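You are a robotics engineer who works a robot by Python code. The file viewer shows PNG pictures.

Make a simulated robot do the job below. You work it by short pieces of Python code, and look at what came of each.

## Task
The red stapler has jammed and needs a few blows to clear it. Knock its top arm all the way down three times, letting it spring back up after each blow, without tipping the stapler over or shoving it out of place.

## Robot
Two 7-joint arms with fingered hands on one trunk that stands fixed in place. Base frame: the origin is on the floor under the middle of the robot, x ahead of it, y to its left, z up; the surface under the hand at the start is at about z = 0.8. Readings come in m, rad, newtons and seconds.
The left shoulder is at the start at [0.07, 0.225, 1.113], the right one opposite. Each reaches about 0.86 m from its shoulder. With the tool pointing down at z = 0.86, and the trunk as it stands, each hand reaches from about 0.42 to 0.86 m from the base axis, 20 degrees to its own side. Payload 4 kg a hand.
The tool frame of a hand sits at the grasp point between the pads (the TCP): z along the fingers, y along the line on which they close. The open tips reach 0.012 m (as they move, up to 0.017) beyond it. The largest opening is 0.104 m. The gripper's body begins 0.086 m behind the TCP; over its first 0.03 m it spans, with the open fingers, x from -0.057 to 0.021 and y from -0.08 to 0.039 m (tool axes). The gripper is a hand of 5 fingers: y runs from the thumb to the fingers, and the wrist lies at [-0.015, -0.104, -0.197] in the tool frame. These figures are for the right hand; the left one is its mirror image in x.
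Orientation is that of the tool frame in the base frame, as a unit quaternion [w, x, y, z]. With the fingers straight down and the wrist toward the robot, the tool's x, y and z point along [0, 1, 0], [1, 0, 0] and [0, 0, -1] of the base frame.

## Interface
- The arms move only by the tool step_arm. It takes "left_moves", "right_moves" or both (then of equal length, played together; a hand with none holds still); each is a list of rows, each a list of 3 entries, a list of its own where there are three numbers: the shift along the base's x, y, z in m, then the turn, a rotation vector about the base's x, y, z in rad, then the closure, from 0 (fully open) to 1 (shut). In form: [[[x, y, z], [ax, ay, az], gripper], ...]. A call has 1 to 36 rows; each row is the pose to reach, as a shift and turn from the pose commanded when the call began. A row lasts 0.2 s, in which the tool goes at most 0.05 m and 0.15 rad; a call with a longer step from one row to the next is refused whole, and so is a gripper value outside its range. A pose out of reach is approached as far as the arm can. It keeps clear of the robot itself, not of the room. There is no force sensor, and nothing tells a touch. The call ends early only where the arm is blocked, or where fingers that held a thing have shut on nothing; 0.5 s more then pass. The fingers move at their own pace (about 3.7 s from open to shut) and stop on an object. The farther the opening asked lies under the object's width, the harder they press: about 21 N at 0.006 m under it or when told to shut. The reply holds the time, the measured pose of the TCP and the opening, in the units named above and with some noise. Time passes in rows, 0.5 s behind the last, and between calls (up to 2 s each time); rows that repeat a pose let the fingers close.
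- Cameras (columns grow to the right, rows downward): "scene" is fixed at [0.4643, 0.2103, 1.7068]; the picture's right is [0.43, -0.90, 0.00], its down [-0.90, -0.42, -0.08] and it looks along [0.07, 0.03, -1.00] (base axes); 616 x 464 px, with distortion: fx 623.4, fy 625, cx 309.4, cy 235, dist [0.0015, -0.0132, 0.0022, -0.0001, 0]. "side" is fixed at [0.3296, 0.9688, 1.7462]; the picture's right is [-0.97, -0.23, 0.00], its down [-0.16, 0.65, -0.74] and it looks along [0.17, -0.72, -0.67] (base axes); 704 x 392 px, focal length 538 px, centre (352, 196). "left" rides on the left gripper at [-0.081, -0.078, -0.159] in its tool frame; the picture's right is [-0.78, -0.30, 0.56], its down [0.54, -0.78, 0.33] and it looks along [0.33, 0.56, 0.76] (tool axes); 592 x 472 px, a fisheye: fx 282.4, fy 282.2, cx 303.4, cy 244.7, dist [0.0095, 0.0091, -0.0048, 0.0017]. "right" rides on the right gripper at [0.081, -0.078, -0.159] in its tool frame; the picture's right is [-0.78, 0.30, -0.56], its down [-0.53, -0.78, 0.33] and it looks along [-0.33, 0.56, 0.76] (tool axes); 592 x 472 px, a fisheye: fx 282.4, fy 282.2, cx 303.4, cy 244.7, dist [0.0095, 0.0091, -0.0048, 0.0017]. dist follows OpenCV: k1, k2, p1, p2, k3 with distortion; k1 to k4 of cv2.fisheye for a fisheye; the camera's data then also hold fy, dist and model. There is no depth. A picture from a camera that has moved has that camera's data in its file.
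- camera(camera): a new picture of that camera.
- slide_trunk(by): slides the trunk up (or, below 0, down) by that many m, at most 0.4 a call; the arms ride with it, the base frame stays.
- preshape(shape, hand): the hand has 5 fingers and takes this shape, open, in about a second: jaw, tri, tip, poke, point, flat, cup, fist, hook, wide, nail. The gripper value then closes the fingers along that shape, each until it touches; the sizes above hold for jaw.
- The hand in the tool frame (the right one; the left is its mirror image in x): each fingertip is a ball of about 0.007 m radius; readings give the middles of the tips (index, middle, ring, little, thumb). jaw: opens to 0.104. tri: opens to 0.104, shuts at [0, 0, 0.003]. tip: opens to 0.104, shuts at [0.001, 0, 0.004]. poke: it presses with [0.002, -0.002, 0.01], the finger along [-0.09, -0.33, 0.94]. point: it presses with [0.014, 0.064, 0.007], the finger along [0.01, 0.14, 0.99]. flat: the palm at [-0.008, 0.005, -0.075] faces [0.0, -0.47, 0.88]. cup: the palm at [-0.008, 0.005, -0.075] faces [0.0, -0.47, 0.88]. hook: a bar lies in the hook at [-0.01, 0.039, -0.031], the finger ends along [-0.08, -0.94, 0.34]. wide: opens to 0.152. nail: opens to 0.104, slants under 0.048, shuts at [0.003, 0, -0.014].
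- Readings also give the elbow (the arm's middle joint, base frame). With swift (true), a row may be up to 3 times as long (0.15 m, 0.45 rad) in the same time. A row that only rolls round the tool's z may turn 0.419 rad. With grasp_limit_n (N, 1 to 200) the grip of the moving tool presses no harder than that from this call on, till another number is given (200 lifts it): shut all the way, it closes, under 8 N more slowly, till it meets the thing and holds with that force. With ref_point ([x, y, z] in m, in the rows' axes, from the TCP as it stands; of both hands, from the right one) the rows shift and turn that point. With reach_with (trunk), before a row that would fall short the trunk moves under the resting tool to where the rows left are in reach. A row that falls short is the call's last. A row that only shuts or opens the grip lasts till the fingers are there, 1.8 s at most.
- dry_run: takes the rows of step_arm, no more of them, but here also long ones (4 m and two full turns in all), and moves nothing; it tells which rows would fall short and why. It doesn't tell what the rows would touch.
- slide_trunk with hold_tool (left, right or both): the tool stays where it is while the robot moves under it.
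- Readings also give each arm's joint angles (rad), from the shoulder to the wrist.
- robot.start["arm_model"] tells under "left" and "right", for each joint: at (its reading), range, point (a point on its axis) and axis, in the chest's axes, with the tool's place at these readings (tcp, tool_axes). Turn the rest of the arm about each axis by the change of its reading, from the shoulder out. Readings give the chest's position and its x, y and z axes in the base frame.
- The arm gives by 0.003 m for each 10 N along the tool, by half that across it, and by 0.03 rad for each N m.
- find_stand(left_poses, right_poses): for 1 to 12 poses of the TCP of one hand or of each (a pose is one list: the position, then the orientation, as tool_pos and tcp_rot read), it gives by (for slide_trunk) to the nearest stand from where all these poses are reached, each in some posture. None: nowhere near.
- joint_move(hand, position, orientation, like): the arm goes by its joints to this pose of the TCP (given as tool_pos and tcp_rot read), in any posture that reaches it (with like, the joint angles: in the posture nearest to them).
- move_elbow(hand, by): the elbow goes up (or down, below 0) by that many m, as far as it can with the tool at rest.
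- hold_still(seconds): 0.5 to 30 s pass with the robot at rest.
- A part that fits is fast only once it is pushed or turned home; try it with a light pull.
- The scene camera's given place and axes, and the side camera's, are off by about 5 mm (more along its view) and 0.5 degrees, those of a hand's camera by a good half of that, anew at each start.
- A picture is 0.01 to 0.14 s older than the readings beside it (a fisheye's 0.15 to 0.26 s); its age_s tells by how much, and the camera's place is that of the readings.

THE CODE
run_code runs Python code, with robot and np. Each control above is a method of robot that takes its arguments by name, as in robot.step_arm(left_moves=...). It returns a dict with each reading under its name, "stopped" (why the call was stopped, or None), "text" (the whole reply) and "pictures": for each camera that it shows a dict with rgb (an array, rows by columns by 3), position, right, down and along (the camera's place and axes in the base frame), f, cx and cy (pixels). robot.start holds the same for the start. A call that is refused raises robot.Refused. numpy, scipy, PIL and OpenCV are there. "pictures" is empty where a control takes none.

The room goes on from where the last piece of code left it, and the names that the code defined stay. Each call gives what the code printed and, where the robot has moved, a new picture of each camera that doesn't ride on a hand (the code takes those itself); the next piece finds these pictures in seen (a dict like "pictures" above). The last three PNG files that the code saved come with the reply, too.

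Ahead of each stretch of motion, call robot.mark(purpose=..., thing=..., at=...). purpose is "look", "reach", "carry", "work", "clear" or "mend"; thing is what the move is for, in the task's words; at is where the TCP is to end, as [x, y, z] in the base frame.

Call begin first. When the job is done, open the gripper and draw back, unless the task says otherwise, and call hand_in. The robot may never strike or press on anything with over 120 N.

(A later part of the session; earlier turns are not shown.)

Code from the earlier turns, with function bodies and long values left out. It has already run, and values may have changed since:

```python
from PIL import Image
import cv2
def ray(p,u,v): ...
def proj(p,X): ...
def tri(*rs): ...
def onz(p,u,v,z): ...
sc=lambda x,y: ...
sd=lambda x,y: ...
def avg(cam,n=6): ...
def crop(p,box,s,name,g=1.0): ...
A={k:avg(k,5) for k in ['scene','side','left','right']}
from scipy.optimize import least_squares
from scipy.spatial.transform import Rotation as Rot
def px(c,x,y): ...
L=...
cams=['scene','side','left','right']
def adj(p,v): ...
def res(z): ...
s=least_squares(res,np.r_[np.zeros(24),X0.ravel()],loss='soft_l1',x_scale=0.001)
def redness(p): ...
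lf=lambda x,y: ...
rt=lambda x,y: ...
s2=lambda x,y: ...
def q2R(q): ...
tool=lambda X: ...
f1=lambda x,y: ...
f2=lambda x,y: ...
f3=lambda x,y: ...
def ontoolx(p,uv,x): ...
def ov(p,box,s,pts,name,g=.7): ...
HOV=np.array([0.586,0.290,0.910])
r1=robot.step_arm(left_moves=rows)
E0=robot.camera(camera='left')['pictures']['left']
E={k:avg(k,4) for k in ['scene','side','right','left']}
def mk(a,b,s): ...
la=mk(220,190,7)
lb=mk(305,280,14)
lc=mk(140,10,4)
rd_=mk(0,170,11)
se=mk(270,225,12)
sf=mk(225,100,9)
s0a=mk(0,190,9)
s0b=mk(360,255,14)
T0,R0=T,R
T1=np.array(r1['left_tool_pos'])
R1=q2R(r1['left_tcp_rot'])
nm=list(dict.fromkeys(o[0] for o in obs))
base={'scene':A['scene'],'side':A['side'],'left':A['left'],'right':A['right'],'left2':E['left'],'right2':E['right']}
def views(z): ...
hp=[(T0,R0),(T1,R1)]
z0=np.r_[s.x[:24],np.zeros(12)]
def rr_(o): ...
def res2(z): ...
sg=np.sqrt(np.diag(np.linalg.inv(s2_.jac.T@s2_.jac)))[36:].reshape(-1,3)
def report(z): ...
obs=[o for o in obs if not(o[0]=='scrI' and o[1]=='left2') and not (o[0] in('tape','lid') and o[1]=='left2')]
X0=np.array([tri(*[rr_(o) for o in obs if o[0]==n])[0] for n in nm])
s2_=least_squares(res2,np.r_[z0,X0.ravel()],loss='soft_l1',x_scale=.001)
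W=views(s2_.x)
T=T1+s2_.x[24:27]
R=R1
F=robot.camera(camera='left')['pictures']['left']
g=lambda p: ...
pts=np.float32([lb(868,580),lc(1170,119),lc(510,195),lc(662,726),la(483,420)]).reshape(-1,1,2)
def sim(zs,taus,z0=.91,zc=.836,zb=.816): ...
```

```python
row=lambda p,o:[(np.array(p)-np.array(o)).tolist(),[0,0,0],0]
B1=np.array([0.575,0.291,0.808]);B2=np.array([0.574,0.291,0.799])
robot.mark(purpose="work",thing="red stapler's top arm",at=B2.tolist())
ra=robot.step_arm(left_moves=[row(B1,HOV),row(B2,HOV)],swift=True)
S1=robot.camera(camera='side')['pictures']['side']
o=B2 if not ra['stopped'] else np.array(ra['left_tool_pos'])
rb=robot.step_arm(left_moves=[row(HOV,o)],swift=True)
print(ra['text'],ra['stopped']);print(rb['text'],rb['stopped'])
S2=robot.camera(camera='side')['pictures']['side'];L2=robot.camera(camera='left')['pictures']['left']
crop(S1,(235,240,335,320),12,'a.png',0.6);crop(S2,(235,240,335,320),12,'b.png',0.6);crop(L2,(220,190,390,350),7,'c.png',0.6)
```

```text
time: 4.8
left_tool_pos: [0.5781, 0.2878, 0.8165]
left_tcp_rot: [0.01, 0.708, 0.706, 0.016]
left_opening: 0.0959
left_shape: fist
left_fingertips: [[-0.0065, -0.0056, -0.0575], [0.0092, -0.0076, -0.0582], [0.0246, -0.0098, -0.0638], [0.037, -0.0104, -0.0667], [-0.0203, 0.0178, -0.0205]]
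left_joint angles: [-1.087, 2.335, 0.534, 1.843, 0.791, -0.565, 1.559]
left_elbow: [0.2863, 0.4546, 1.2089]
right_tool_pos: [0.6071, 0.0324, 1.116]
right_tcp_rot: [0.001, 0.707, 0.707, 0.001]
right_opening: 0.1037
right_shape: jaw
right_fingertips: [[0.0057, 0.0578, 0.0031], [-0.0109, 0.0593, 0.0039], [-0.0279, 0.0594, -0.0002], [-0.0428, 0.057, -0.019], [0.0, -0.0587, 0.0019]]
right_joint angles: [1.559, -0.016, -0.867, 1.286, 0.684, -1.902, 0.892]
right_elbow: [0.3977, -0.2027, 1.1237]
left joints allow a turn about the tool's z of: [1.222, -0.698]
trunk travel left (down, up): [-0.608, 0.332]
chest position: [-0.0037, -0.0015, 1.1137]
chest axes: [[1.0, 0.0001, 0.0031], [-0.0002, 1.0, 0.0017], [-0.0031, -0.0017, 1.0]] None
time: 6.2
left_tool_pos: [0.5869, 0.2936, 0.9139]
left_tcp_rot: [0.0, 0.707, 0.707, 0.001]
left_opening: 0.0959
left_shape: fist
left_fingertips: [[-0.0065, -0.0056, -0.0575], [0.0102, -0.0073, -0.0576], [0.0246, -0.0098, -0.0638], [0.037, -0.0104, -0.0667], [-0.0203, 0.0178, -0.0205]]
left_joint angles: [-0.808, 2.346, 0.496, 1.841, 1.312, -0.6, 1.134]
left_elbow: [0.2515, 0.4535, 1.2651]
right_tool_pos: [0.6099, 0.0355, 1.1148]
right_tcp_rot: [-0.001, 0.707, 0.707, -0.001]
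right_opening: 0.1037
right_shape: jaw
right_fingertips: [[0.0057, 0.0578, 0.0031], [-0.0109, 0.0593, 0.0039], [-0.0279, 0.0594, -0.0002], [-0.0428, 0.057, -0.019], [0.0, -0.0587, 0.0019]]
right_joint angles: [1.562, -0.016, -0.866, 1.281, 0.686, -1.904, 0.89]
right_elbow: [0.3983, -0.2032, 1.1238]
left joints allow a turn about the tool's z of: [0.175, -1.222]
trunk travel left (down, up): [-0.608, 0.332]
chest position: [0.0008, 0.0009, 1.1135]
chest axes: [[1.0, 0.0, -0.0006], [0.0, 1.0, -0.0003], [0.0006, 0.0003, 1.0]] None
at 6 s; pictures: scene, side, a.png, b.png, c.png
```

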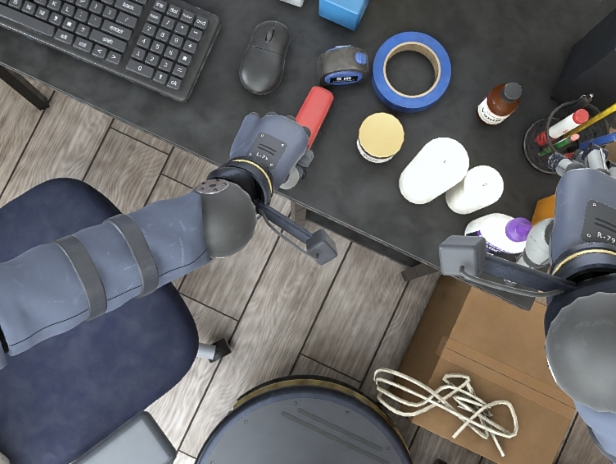

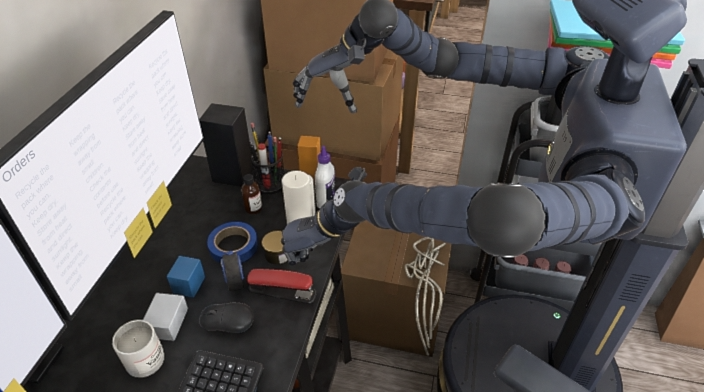

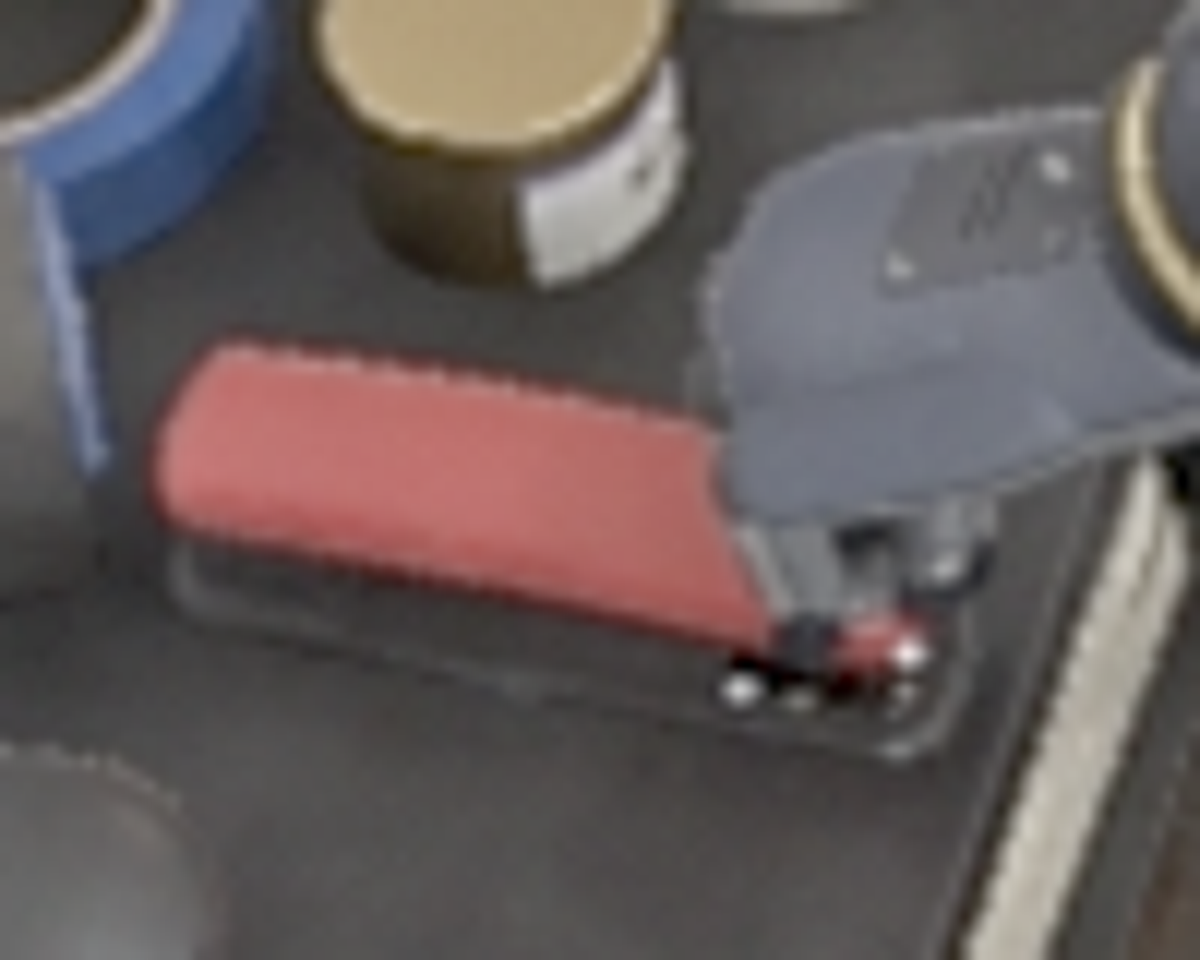

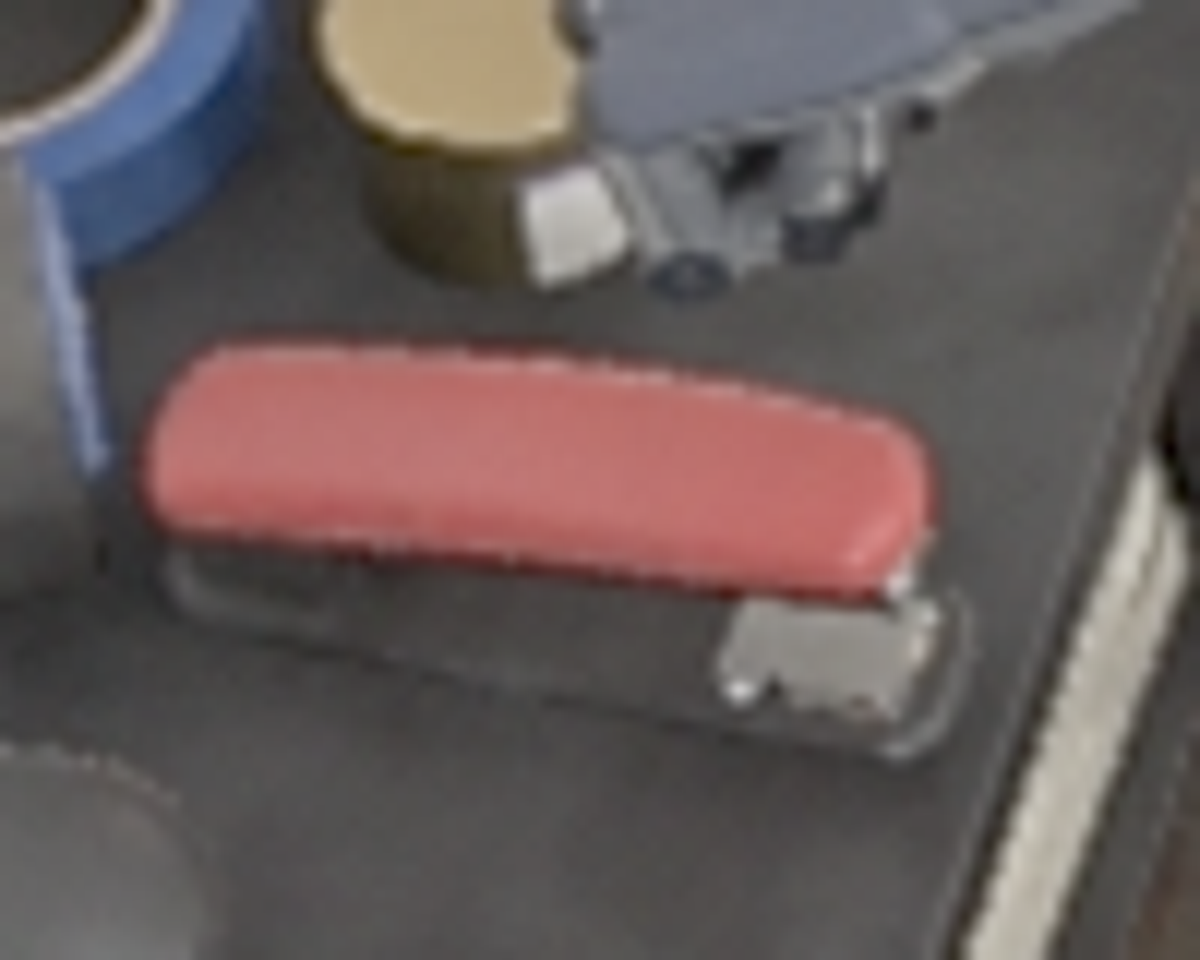

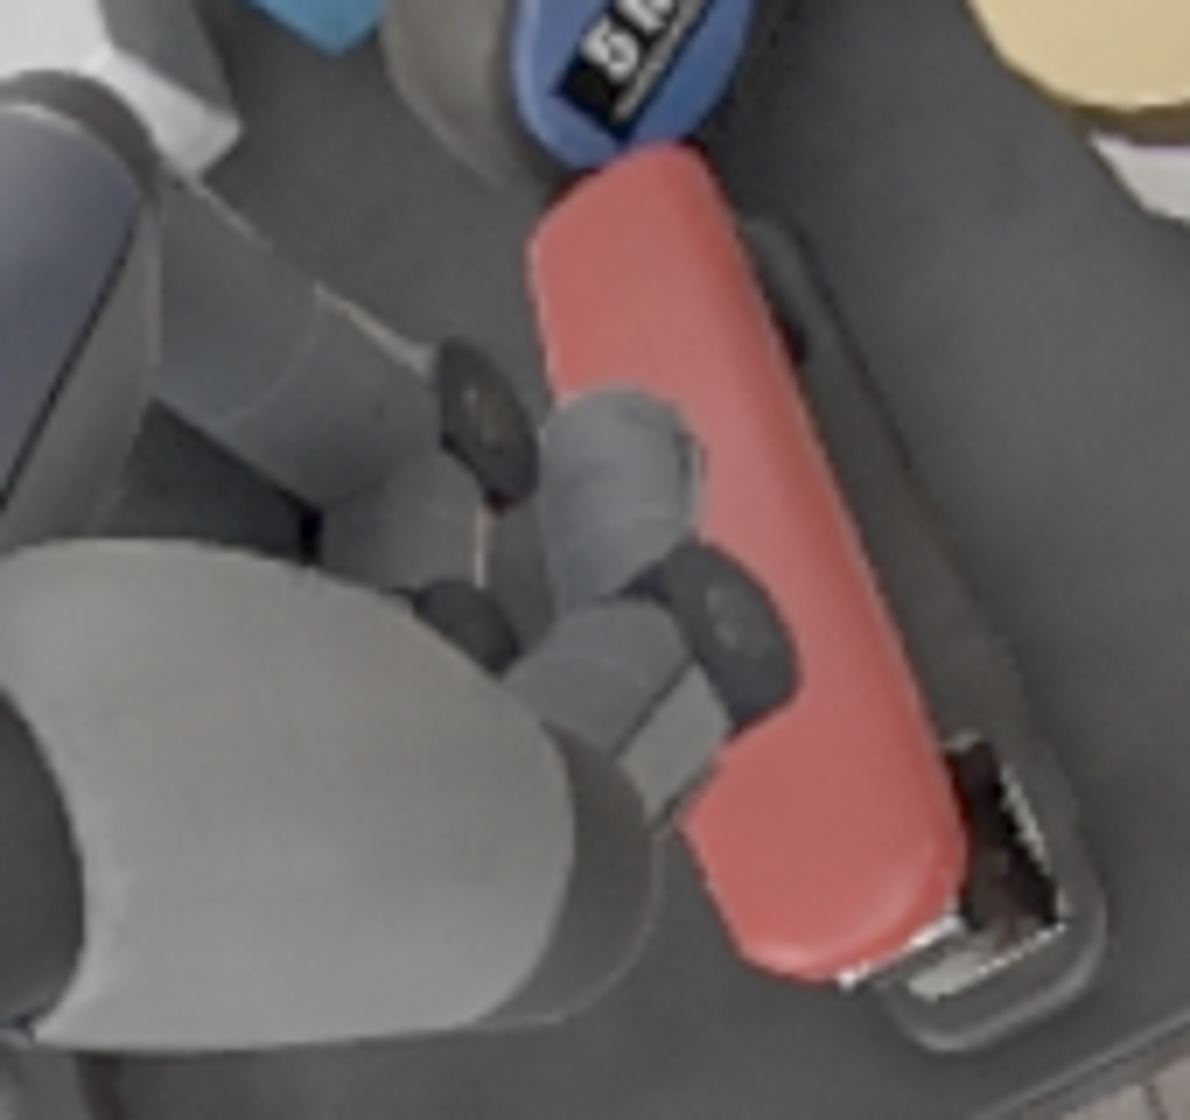

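```python
def edges(p,cols):
    rd=redness(p);out=[]
    for u in cols:
        c=rd[262:305,u];th=np.percentile(c,85)*.4;i=np.where(c>th)[0]
        a,b=i[0],i[-1]
        out.append((u,262+a-(c[a]-th)/(c[a]-c[a-1]),262+b+(c[b]-th)/(c[b]-c[b+1])))
    return np.array(out)
def ony(p,u,v,y):
    o,d=ray(p,u,v);return o+d*(y-o[1])/d[1]
for n,p in (('start',A['side']),('bottom',S1),('after',S2)):
    e=edges(p,range(256,293))
    for j,y in ((2,.3205),(1,.290)):
        X=np.array([ony(W['side'],q[0],q[j],y) for q in e]);k=np.polyfit(X[:,0],X[:,2],1)
        print(n,['','far edge','lower edge'][j],'slope deg %.2f'%np.degrees(np.arctan(k[0])),'z at .576 %.4f, at .70 %.4f'%(np.polyval(k,.576),np.polyval(k,.70)))
m=mk(235,240,12)
print(ony(W['side'],*m(900,583),.3115),ony(W['side'],*m(908,652),.3115))
print('base edge',ony(W['side'],*m(230,628),.323),ony(W['side'],*m(860,752),.323))
```

```text
start lower edge slope deg -8.41 z at .576 0.8489, at .70 0.8306
start far edge slope deg -10.58 z at .576 0.8710, at .70 0.8478
bottom lower edge slope deg 1.57 z at .576 0.8274, at .70 0.8308
bottom far edge slope deg -2.35 z at .576 0.8519, at .70 0.8468
after lower edge slope deg -8.27 z at .576 0.8484, at .70 0.8304
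after far edge slope deg -10.39 z at .576 0.8706, at .70 0.8478
[0.5754 0.3115 0.8419] [0.575  0.3115 0.8223]
base edge [0.6995 0.323  0.806 ] [0.5813 0.323  0.8064]
at 6 s; pictures: none, as the robot has not moved
```

```python
am=robot.start['arm_model']['left']
def fk(q,rd=None):
    p=np.array(am['tcp']);Rr=Rot.identity()
    for i in range(6,-1,-1):
        Q=Rot.from_rotvec(np.array(am['axis'][i])*(q[i]-am['at'][i]));c=np.array(am['point'][i])
        p=c+Q.apply(p-c);Rr=Q*Rr
    return p,Rr
for rd in (r1,ra,rb):
    p,Q=fk(rd['left_joint angles']);Cx=np.array(rd['chest axes']).T
    print('nominal chest',p+[0,0,1.113],'real chest',np.array(rd['chest position'])+Cx@p,'meas',rd['left_tool_pos'],'rot fk',Q.as_rotvec(),'meas',(q2R(rd['left_tcp_rot'])*q2R([0,.7071,.7071,0]).inv()).as_rotvec())
# drop of the mid line of the red arm, column by column
e0=edges(A['side'],range(252,293));e1=edges(S1,range(252,293))
for a,b in zip(e0[::4],e1[::4]):
    print(round(ony(W['side'],a[0],a[2],.3205)[0],3),round(1e3*(ony(W['side'],a[0],a[1],.29)[2]-ony(W['side'],b[0],b[1],.29)[2]),1),round(1e3*(ony(W['side'],a[0],a[2],.3205)[2]-ony(W['side'],b[0],b[2],.3205)[2]),1))
crop(S1,(285,280,325,310),24,'a.png',0.5)
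crop(A['left'],(395,152,435,192),24,'b.png',0.6)
```

```text
nominal chest [0.586  0.2888 0.9113] real chest [0.5856 0.2885 0.9111] meas [0.5866, 0.2881, 0.9095] rot fk [0.0002 0.003  0.0004] meas [0.0014 0.0042 0.    ]
nominal chest [0.5786 0.2884 0.8136] real chest [0.5758 0.2874 0.8165] meas [0.5781, 0.2878, 0.8165] rot fk [ 0.0042 -0.0327 -0.0012] meas [ 0.0085 -0.0368 -0.0028]
nominal chest [0.5858 0.2924 0.915 ] real chest [0.5865 0.2932 0.9151] meas [0.5869, 0.2936, 0.9139] rot fk [ 0.0011 -0.0008 -0.0006] meas [ 0.0014 -0.0014  0.    ]
0.701 0.8 -0.5
0.692 0.5 1.6
0.683 2.1 2.5
0.674 3.7 4.4
0.664 4.5 6.4
0.655 6.4 7.2
0.646 7.9 9.0
0.637 9.2 10.5
0.628 10.0 12.5
0.62 11.6 13.8
0.611 12.6 15.5
at 6 s; pictures: a.png, b.png
```

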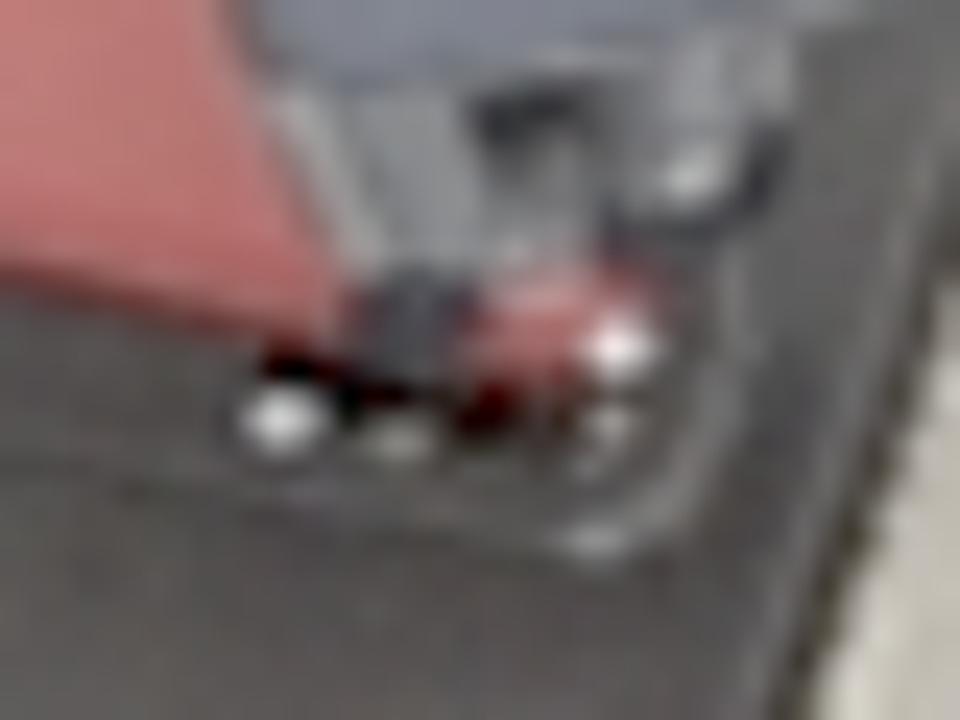

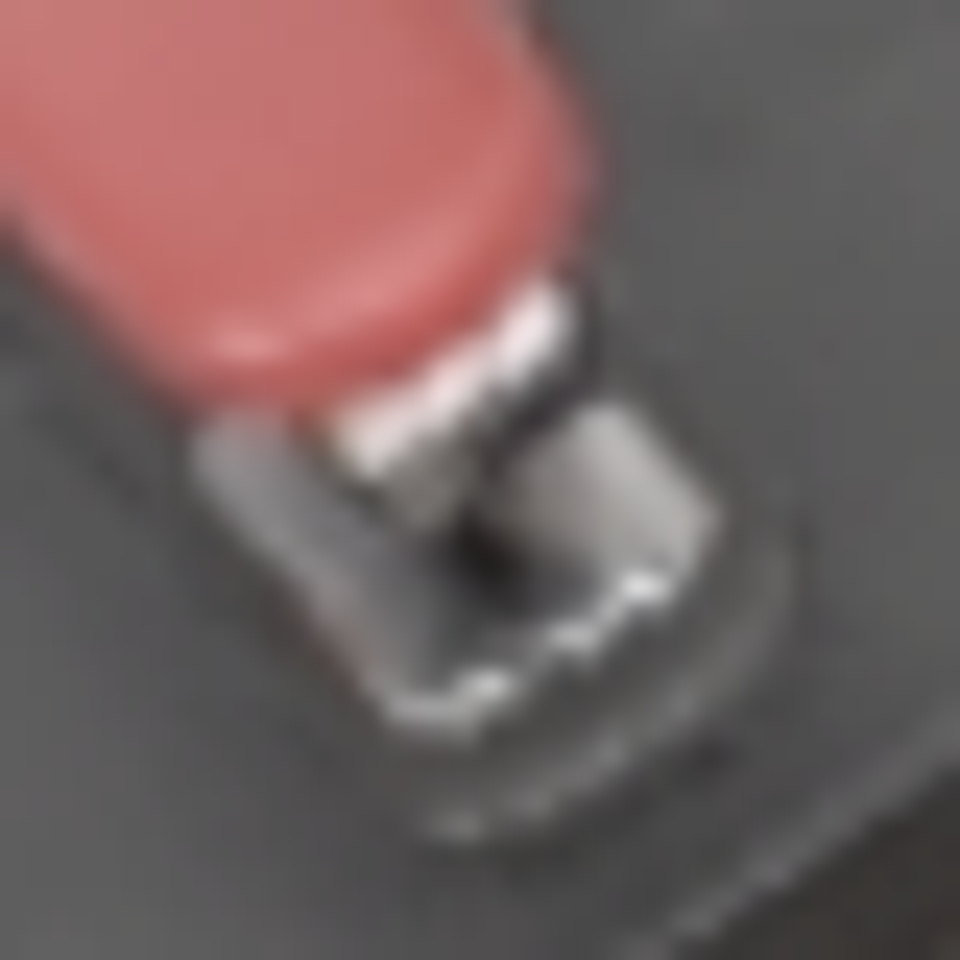

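```python
B1=np.array([0.575,0.2925,0.808]);B2=np.array([0.573,0.2925,0.794])
robot.mark(purpose="work",thing="red stapler's top arm",at=B2.tolist())
ra2=robot.step_arm(left_moves=[row(B1,HOV),row(B2,HOV)],swift=True)
S3=robot.camera(camera='side')['pictures']['side']
o=B2 if not ra2['stopped'] else np.array(ra2['left_tool_pos'])
rb2=robot.step_arm(left_moves=[row(HOV,o)],swift=True)
for q in (ra2,rb2):print({k:q[k] for k in ['time','stopped','left_tool_pos','left_tcp_rot','left_fingertips','left_joint angles','chest position']})
S4=robot.camera(camera='side')['pictures']['side']
for n,p in (('start',A['side']),('bottom1',S1),('bottom2',S3),('after',S4)):
    e=edges(p,range(256,291))
    for j,y in ((2,.3205),(1,.290)):
        X=np.array([ony(W['side'],q[0],q[j],y) for q in e]);k=np.polyfit(X[:,0],X[:,2],1)
        print(n,['','far edge','lower edge'][j],'slope deg %.2f'%np.degrees(np.arctan(k[0])),'z at .576 %.4f, at .70 %.4f'%(np.polyval(k,.576),np.polyval(k,.70)))
crop(S3,(235,240,335,320),12,'a.png',0.6);crop(S4,(235,240,335,320),12,'b.png',0.6)
```

```text
{'time': 7.0, 'stopped': None, 'left_tool_pos': [0.5753, 0.2903, 0.816], 'left_tcp_rot': [0.011, 0.706, 0.708, 0.016], 'left_fingertips': [[-0.0065, -0.0056, -0.0575], [0.0089, -0.0078, -0.06], [0.0246, -0.0098, -0.0638], [0.037, -0.0104, -0.0667], [-0.0203, 0.0178, -0.0205]], 'left_joint angles': [-1.115, 2.3, 0.581, 1.845, 0.796, -0.593, 1.515], 'chest position': [-0.0033, -0.0023, 1.1139]}
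{'time': 7.9, 'stopped': None, 'left_tool_pos': [0.5864, 0.2891, 0.918], 'left_tcp_rot': [0.001, 0.708, 0.706, -0.001], 'left_fingertips': [[-0.0065, -0.0056, -0.0575], [0.0103, -0.0078, -0.0574], [0.0246, -0.0098, -0.0638], [0.037, -0.0104, -0.0667], [-0.0203, 0.0178, -0.0205]], 'left_joint angles': [-0.834, 2.32, 0.555, 1.843, 1.304, -0.648, 1.121], 'chest position': [0.0014, 0.0008, 1.1133]}
start lower edge slope deg -8.57 z at .576 0.8492, at .70 0.8305
start far edge slope deg -11.05 z at .576 0.8718, at .70 0.8476
bottom1 lower edge slope deg 1.39 z at .576 0.8277, at .70 0.8307
bottom1 far edge slope deg -2.75 z at .576 0.8526, at .70 0.8466
bottom2 lower edge slope deg 1.33 z at .576 0.8279, at .70 0.8307
bottom2 far edge slope deg -2.67 z at .576 0.8525, at .70 0.8467
after lower edge slope deg -8.64 z at .576 0.8491, at .70 0.8302
after far edge slope deg -10.95 z at .576 0.8716, at .70 0.8476
at 8 s; pictures: scene, side, a.png, b.png
```

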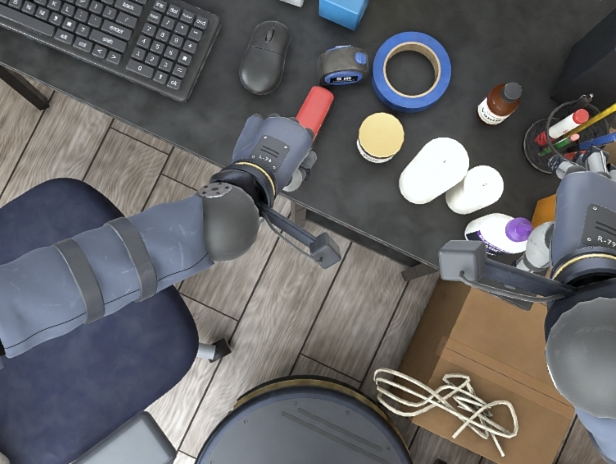

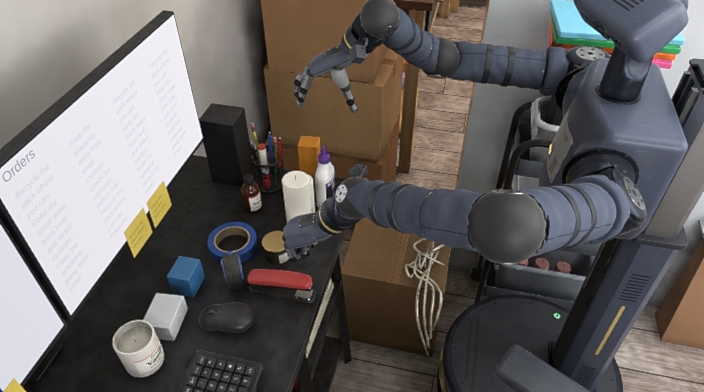

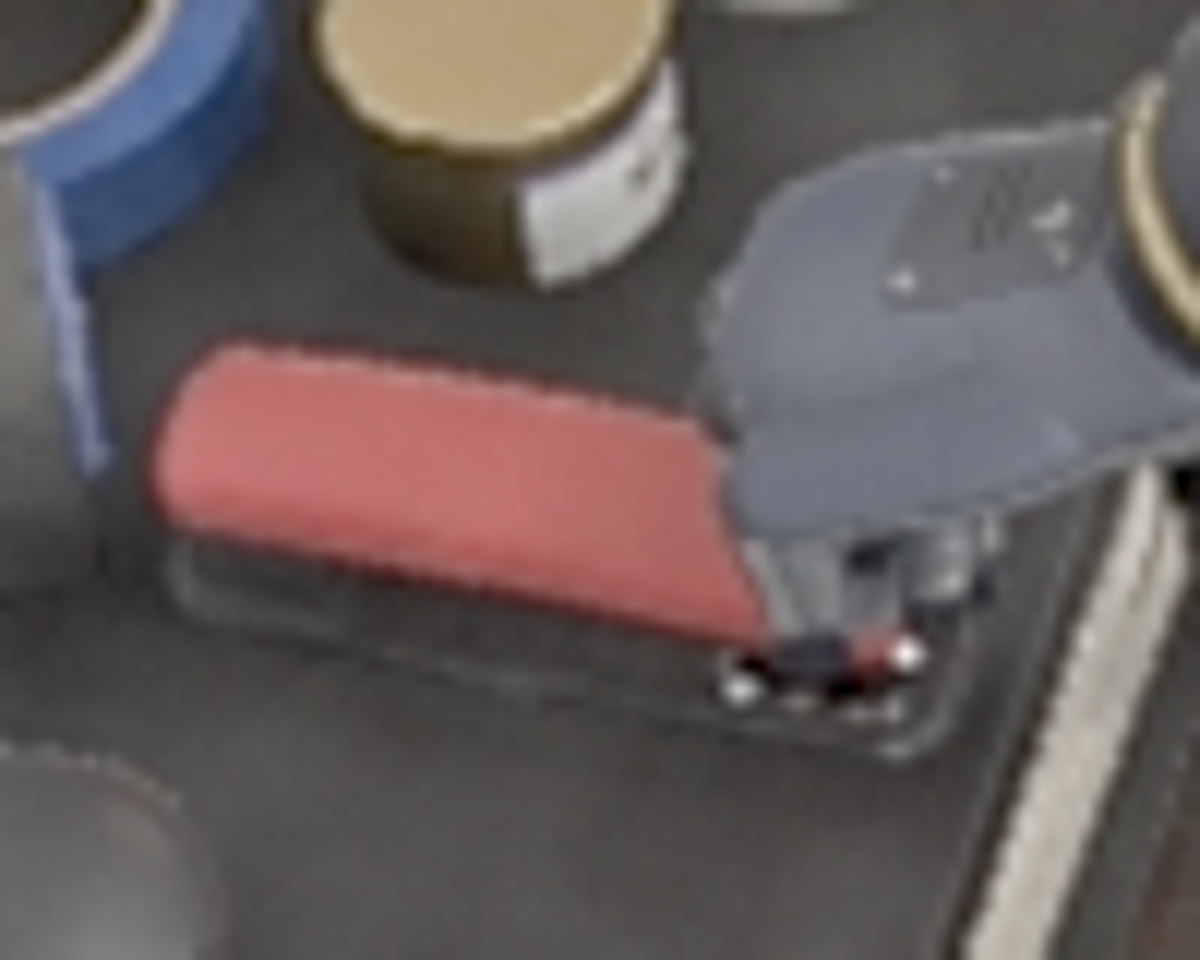

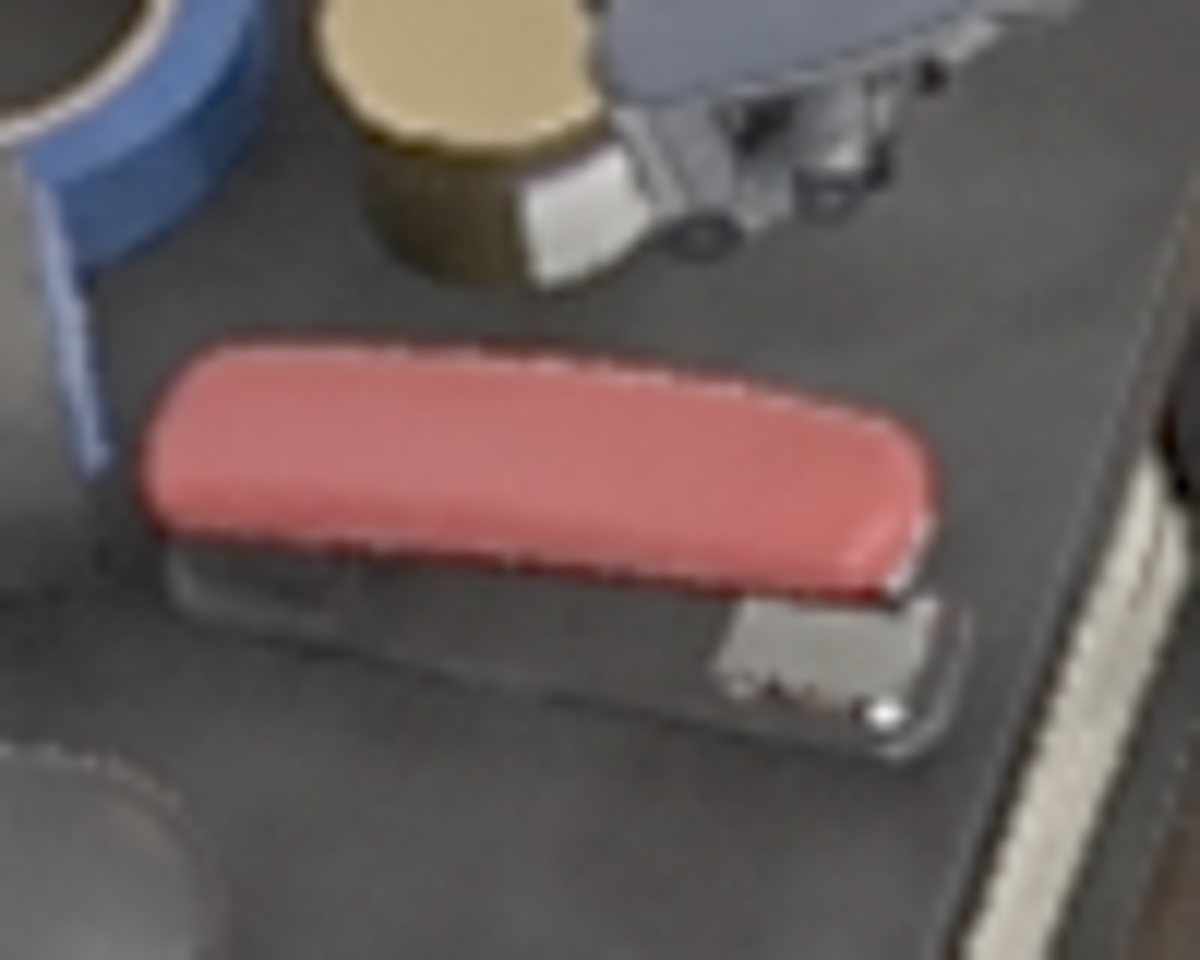

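```python
B1=np.array([0.575,0.2925,0.808]);B2=np.array([0.574,0.2925,0.798])
robot.mark(purpose="work",thing="red stapler's top arm",at=B2.tolist())
ra3=robot.step_arm(left_moves=[row(B1,HOV),row(B2,HOV)],swift=True)
o=B2 if not ra3['stopped'] else np.array(ra3['left_tool_pos'])
END=[0.50,0.36,1.01]
robot.mark(purpose="clear",thing="red stapler",at=END)
rb3=robot.step_arm(left_moves=[row(p,o) for p in ([0.578,0.2925,0.885],[0.56,0.308,0.94],[0.533,0.331,0.978],[0.511,0.35,1.0],END)],swift=True)
for q in (ra3,rb3):print({k:q[k] for k in ['time','stopped','left_tool_pos','left_tcp_rot','left_fingertips']})
```

```text
{'time': 8.7, 'stopped': None, 'left_tool_pos': [0.5806, 0.2873, 0.8171], 'left_tcp_rot': [0.009, 0.708, 0.706, 0.014], 'left_fingertips': [[-0.0065, -0.0056, -0.0575], [0.0099, -0.0074, -0.0587], [0.0246, -0.0098, -0.0638], [0.037, -0.0104, -0.0667], [-0.0203, 0.0178, -0.0205]]}
{'time': 10.1, 'stopped': None, 'left_tool_pos': [0.5047, 0.3601, 1.0097], 'left_tcp_rot': [0.001, 0.707, 0.707, -0.001], 'left_fingertips': [[-0.0065, -0.0056, -0.0575], [0.01, -0.0075, -0.0577], [0.0246, -0.0098, -0.0638], [0.037, -0.0104, -0.0667], [-0.0203, 0.0178, -0.0205]]}
at 10 s; pictures: scene, side
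```

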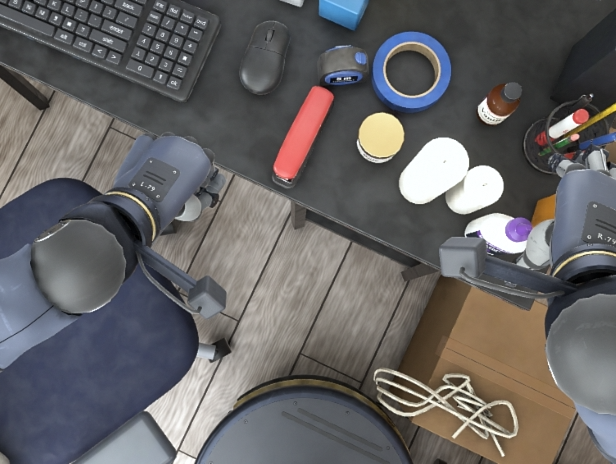

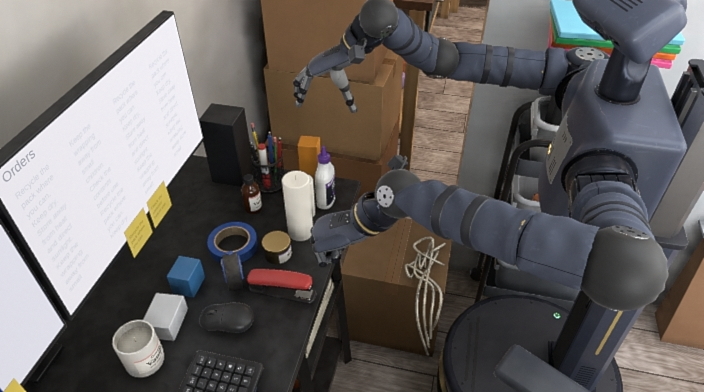

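```python
robot.mark(purpose="clear",thing="red stapler",at=END)
r=robot.preshape(shape='jaw',hand='left');print(r['left_opening'],r['stopped'])
Z={k:avg(k,3) for k in ['scene','side']}
for n,p in (('start',A['scene']),('end',Z['scene'])):
    v,u=np.nonzero(redness(p)[80:190,265:340]>50);ev=np.linalg.eigh(np.cov(u,v))[1][:,1]
    print(n,onz(W['scene'],u.mean()+265,v.mean()+80,.853),np.degrees(np.arctan(ev[0]/ev[1])))
for n,p in (('start',A['side']),('end',Z['side'])):
    X=np.array([ony(W['side'],q[0],q[2],.3205) for q in edges(p,range(256,291))]);print(n,np.degrees(np.arctan(np.polyfit(X[:,0],X[:,2],1)[0])))
Image.fromarray(np.abs(Z['scene']['rgb'].astype(int)-A['scene']['rgb']).astype(np.uint8)).save('a.png')
```

```text
0.0956 None
start [0.6416 0.3028 0.853 ] -26.447776875897656
end [0.6418 0.3027 0.853 ] -26.446308781327076
start -8.570559249836334
end -8.601111686660838
at 11 s; pictures: scene, side, a.png
```

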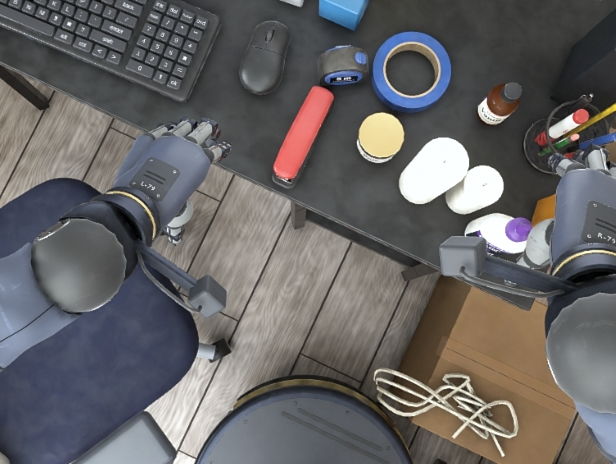

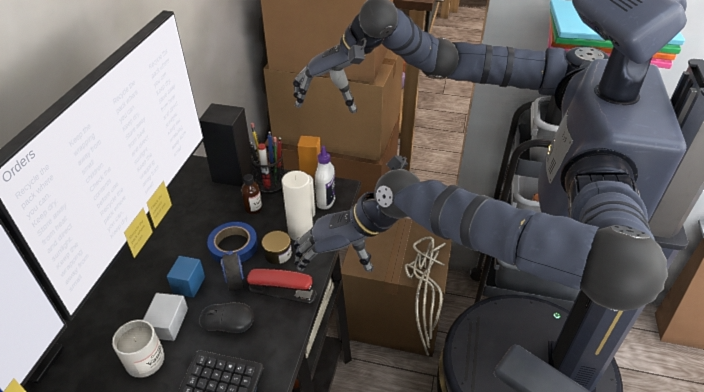

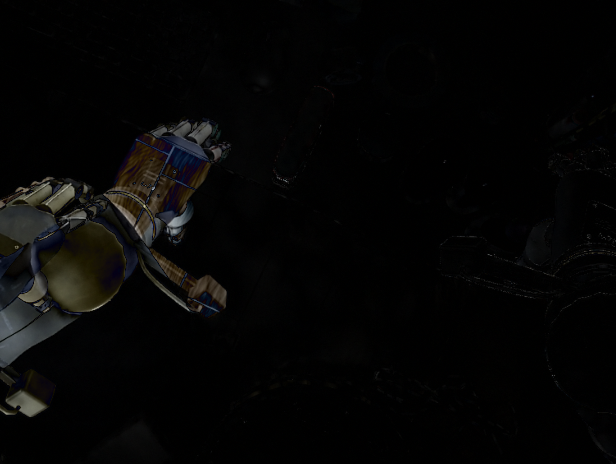

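Request:
hand_in()

```text
Handed in.
```

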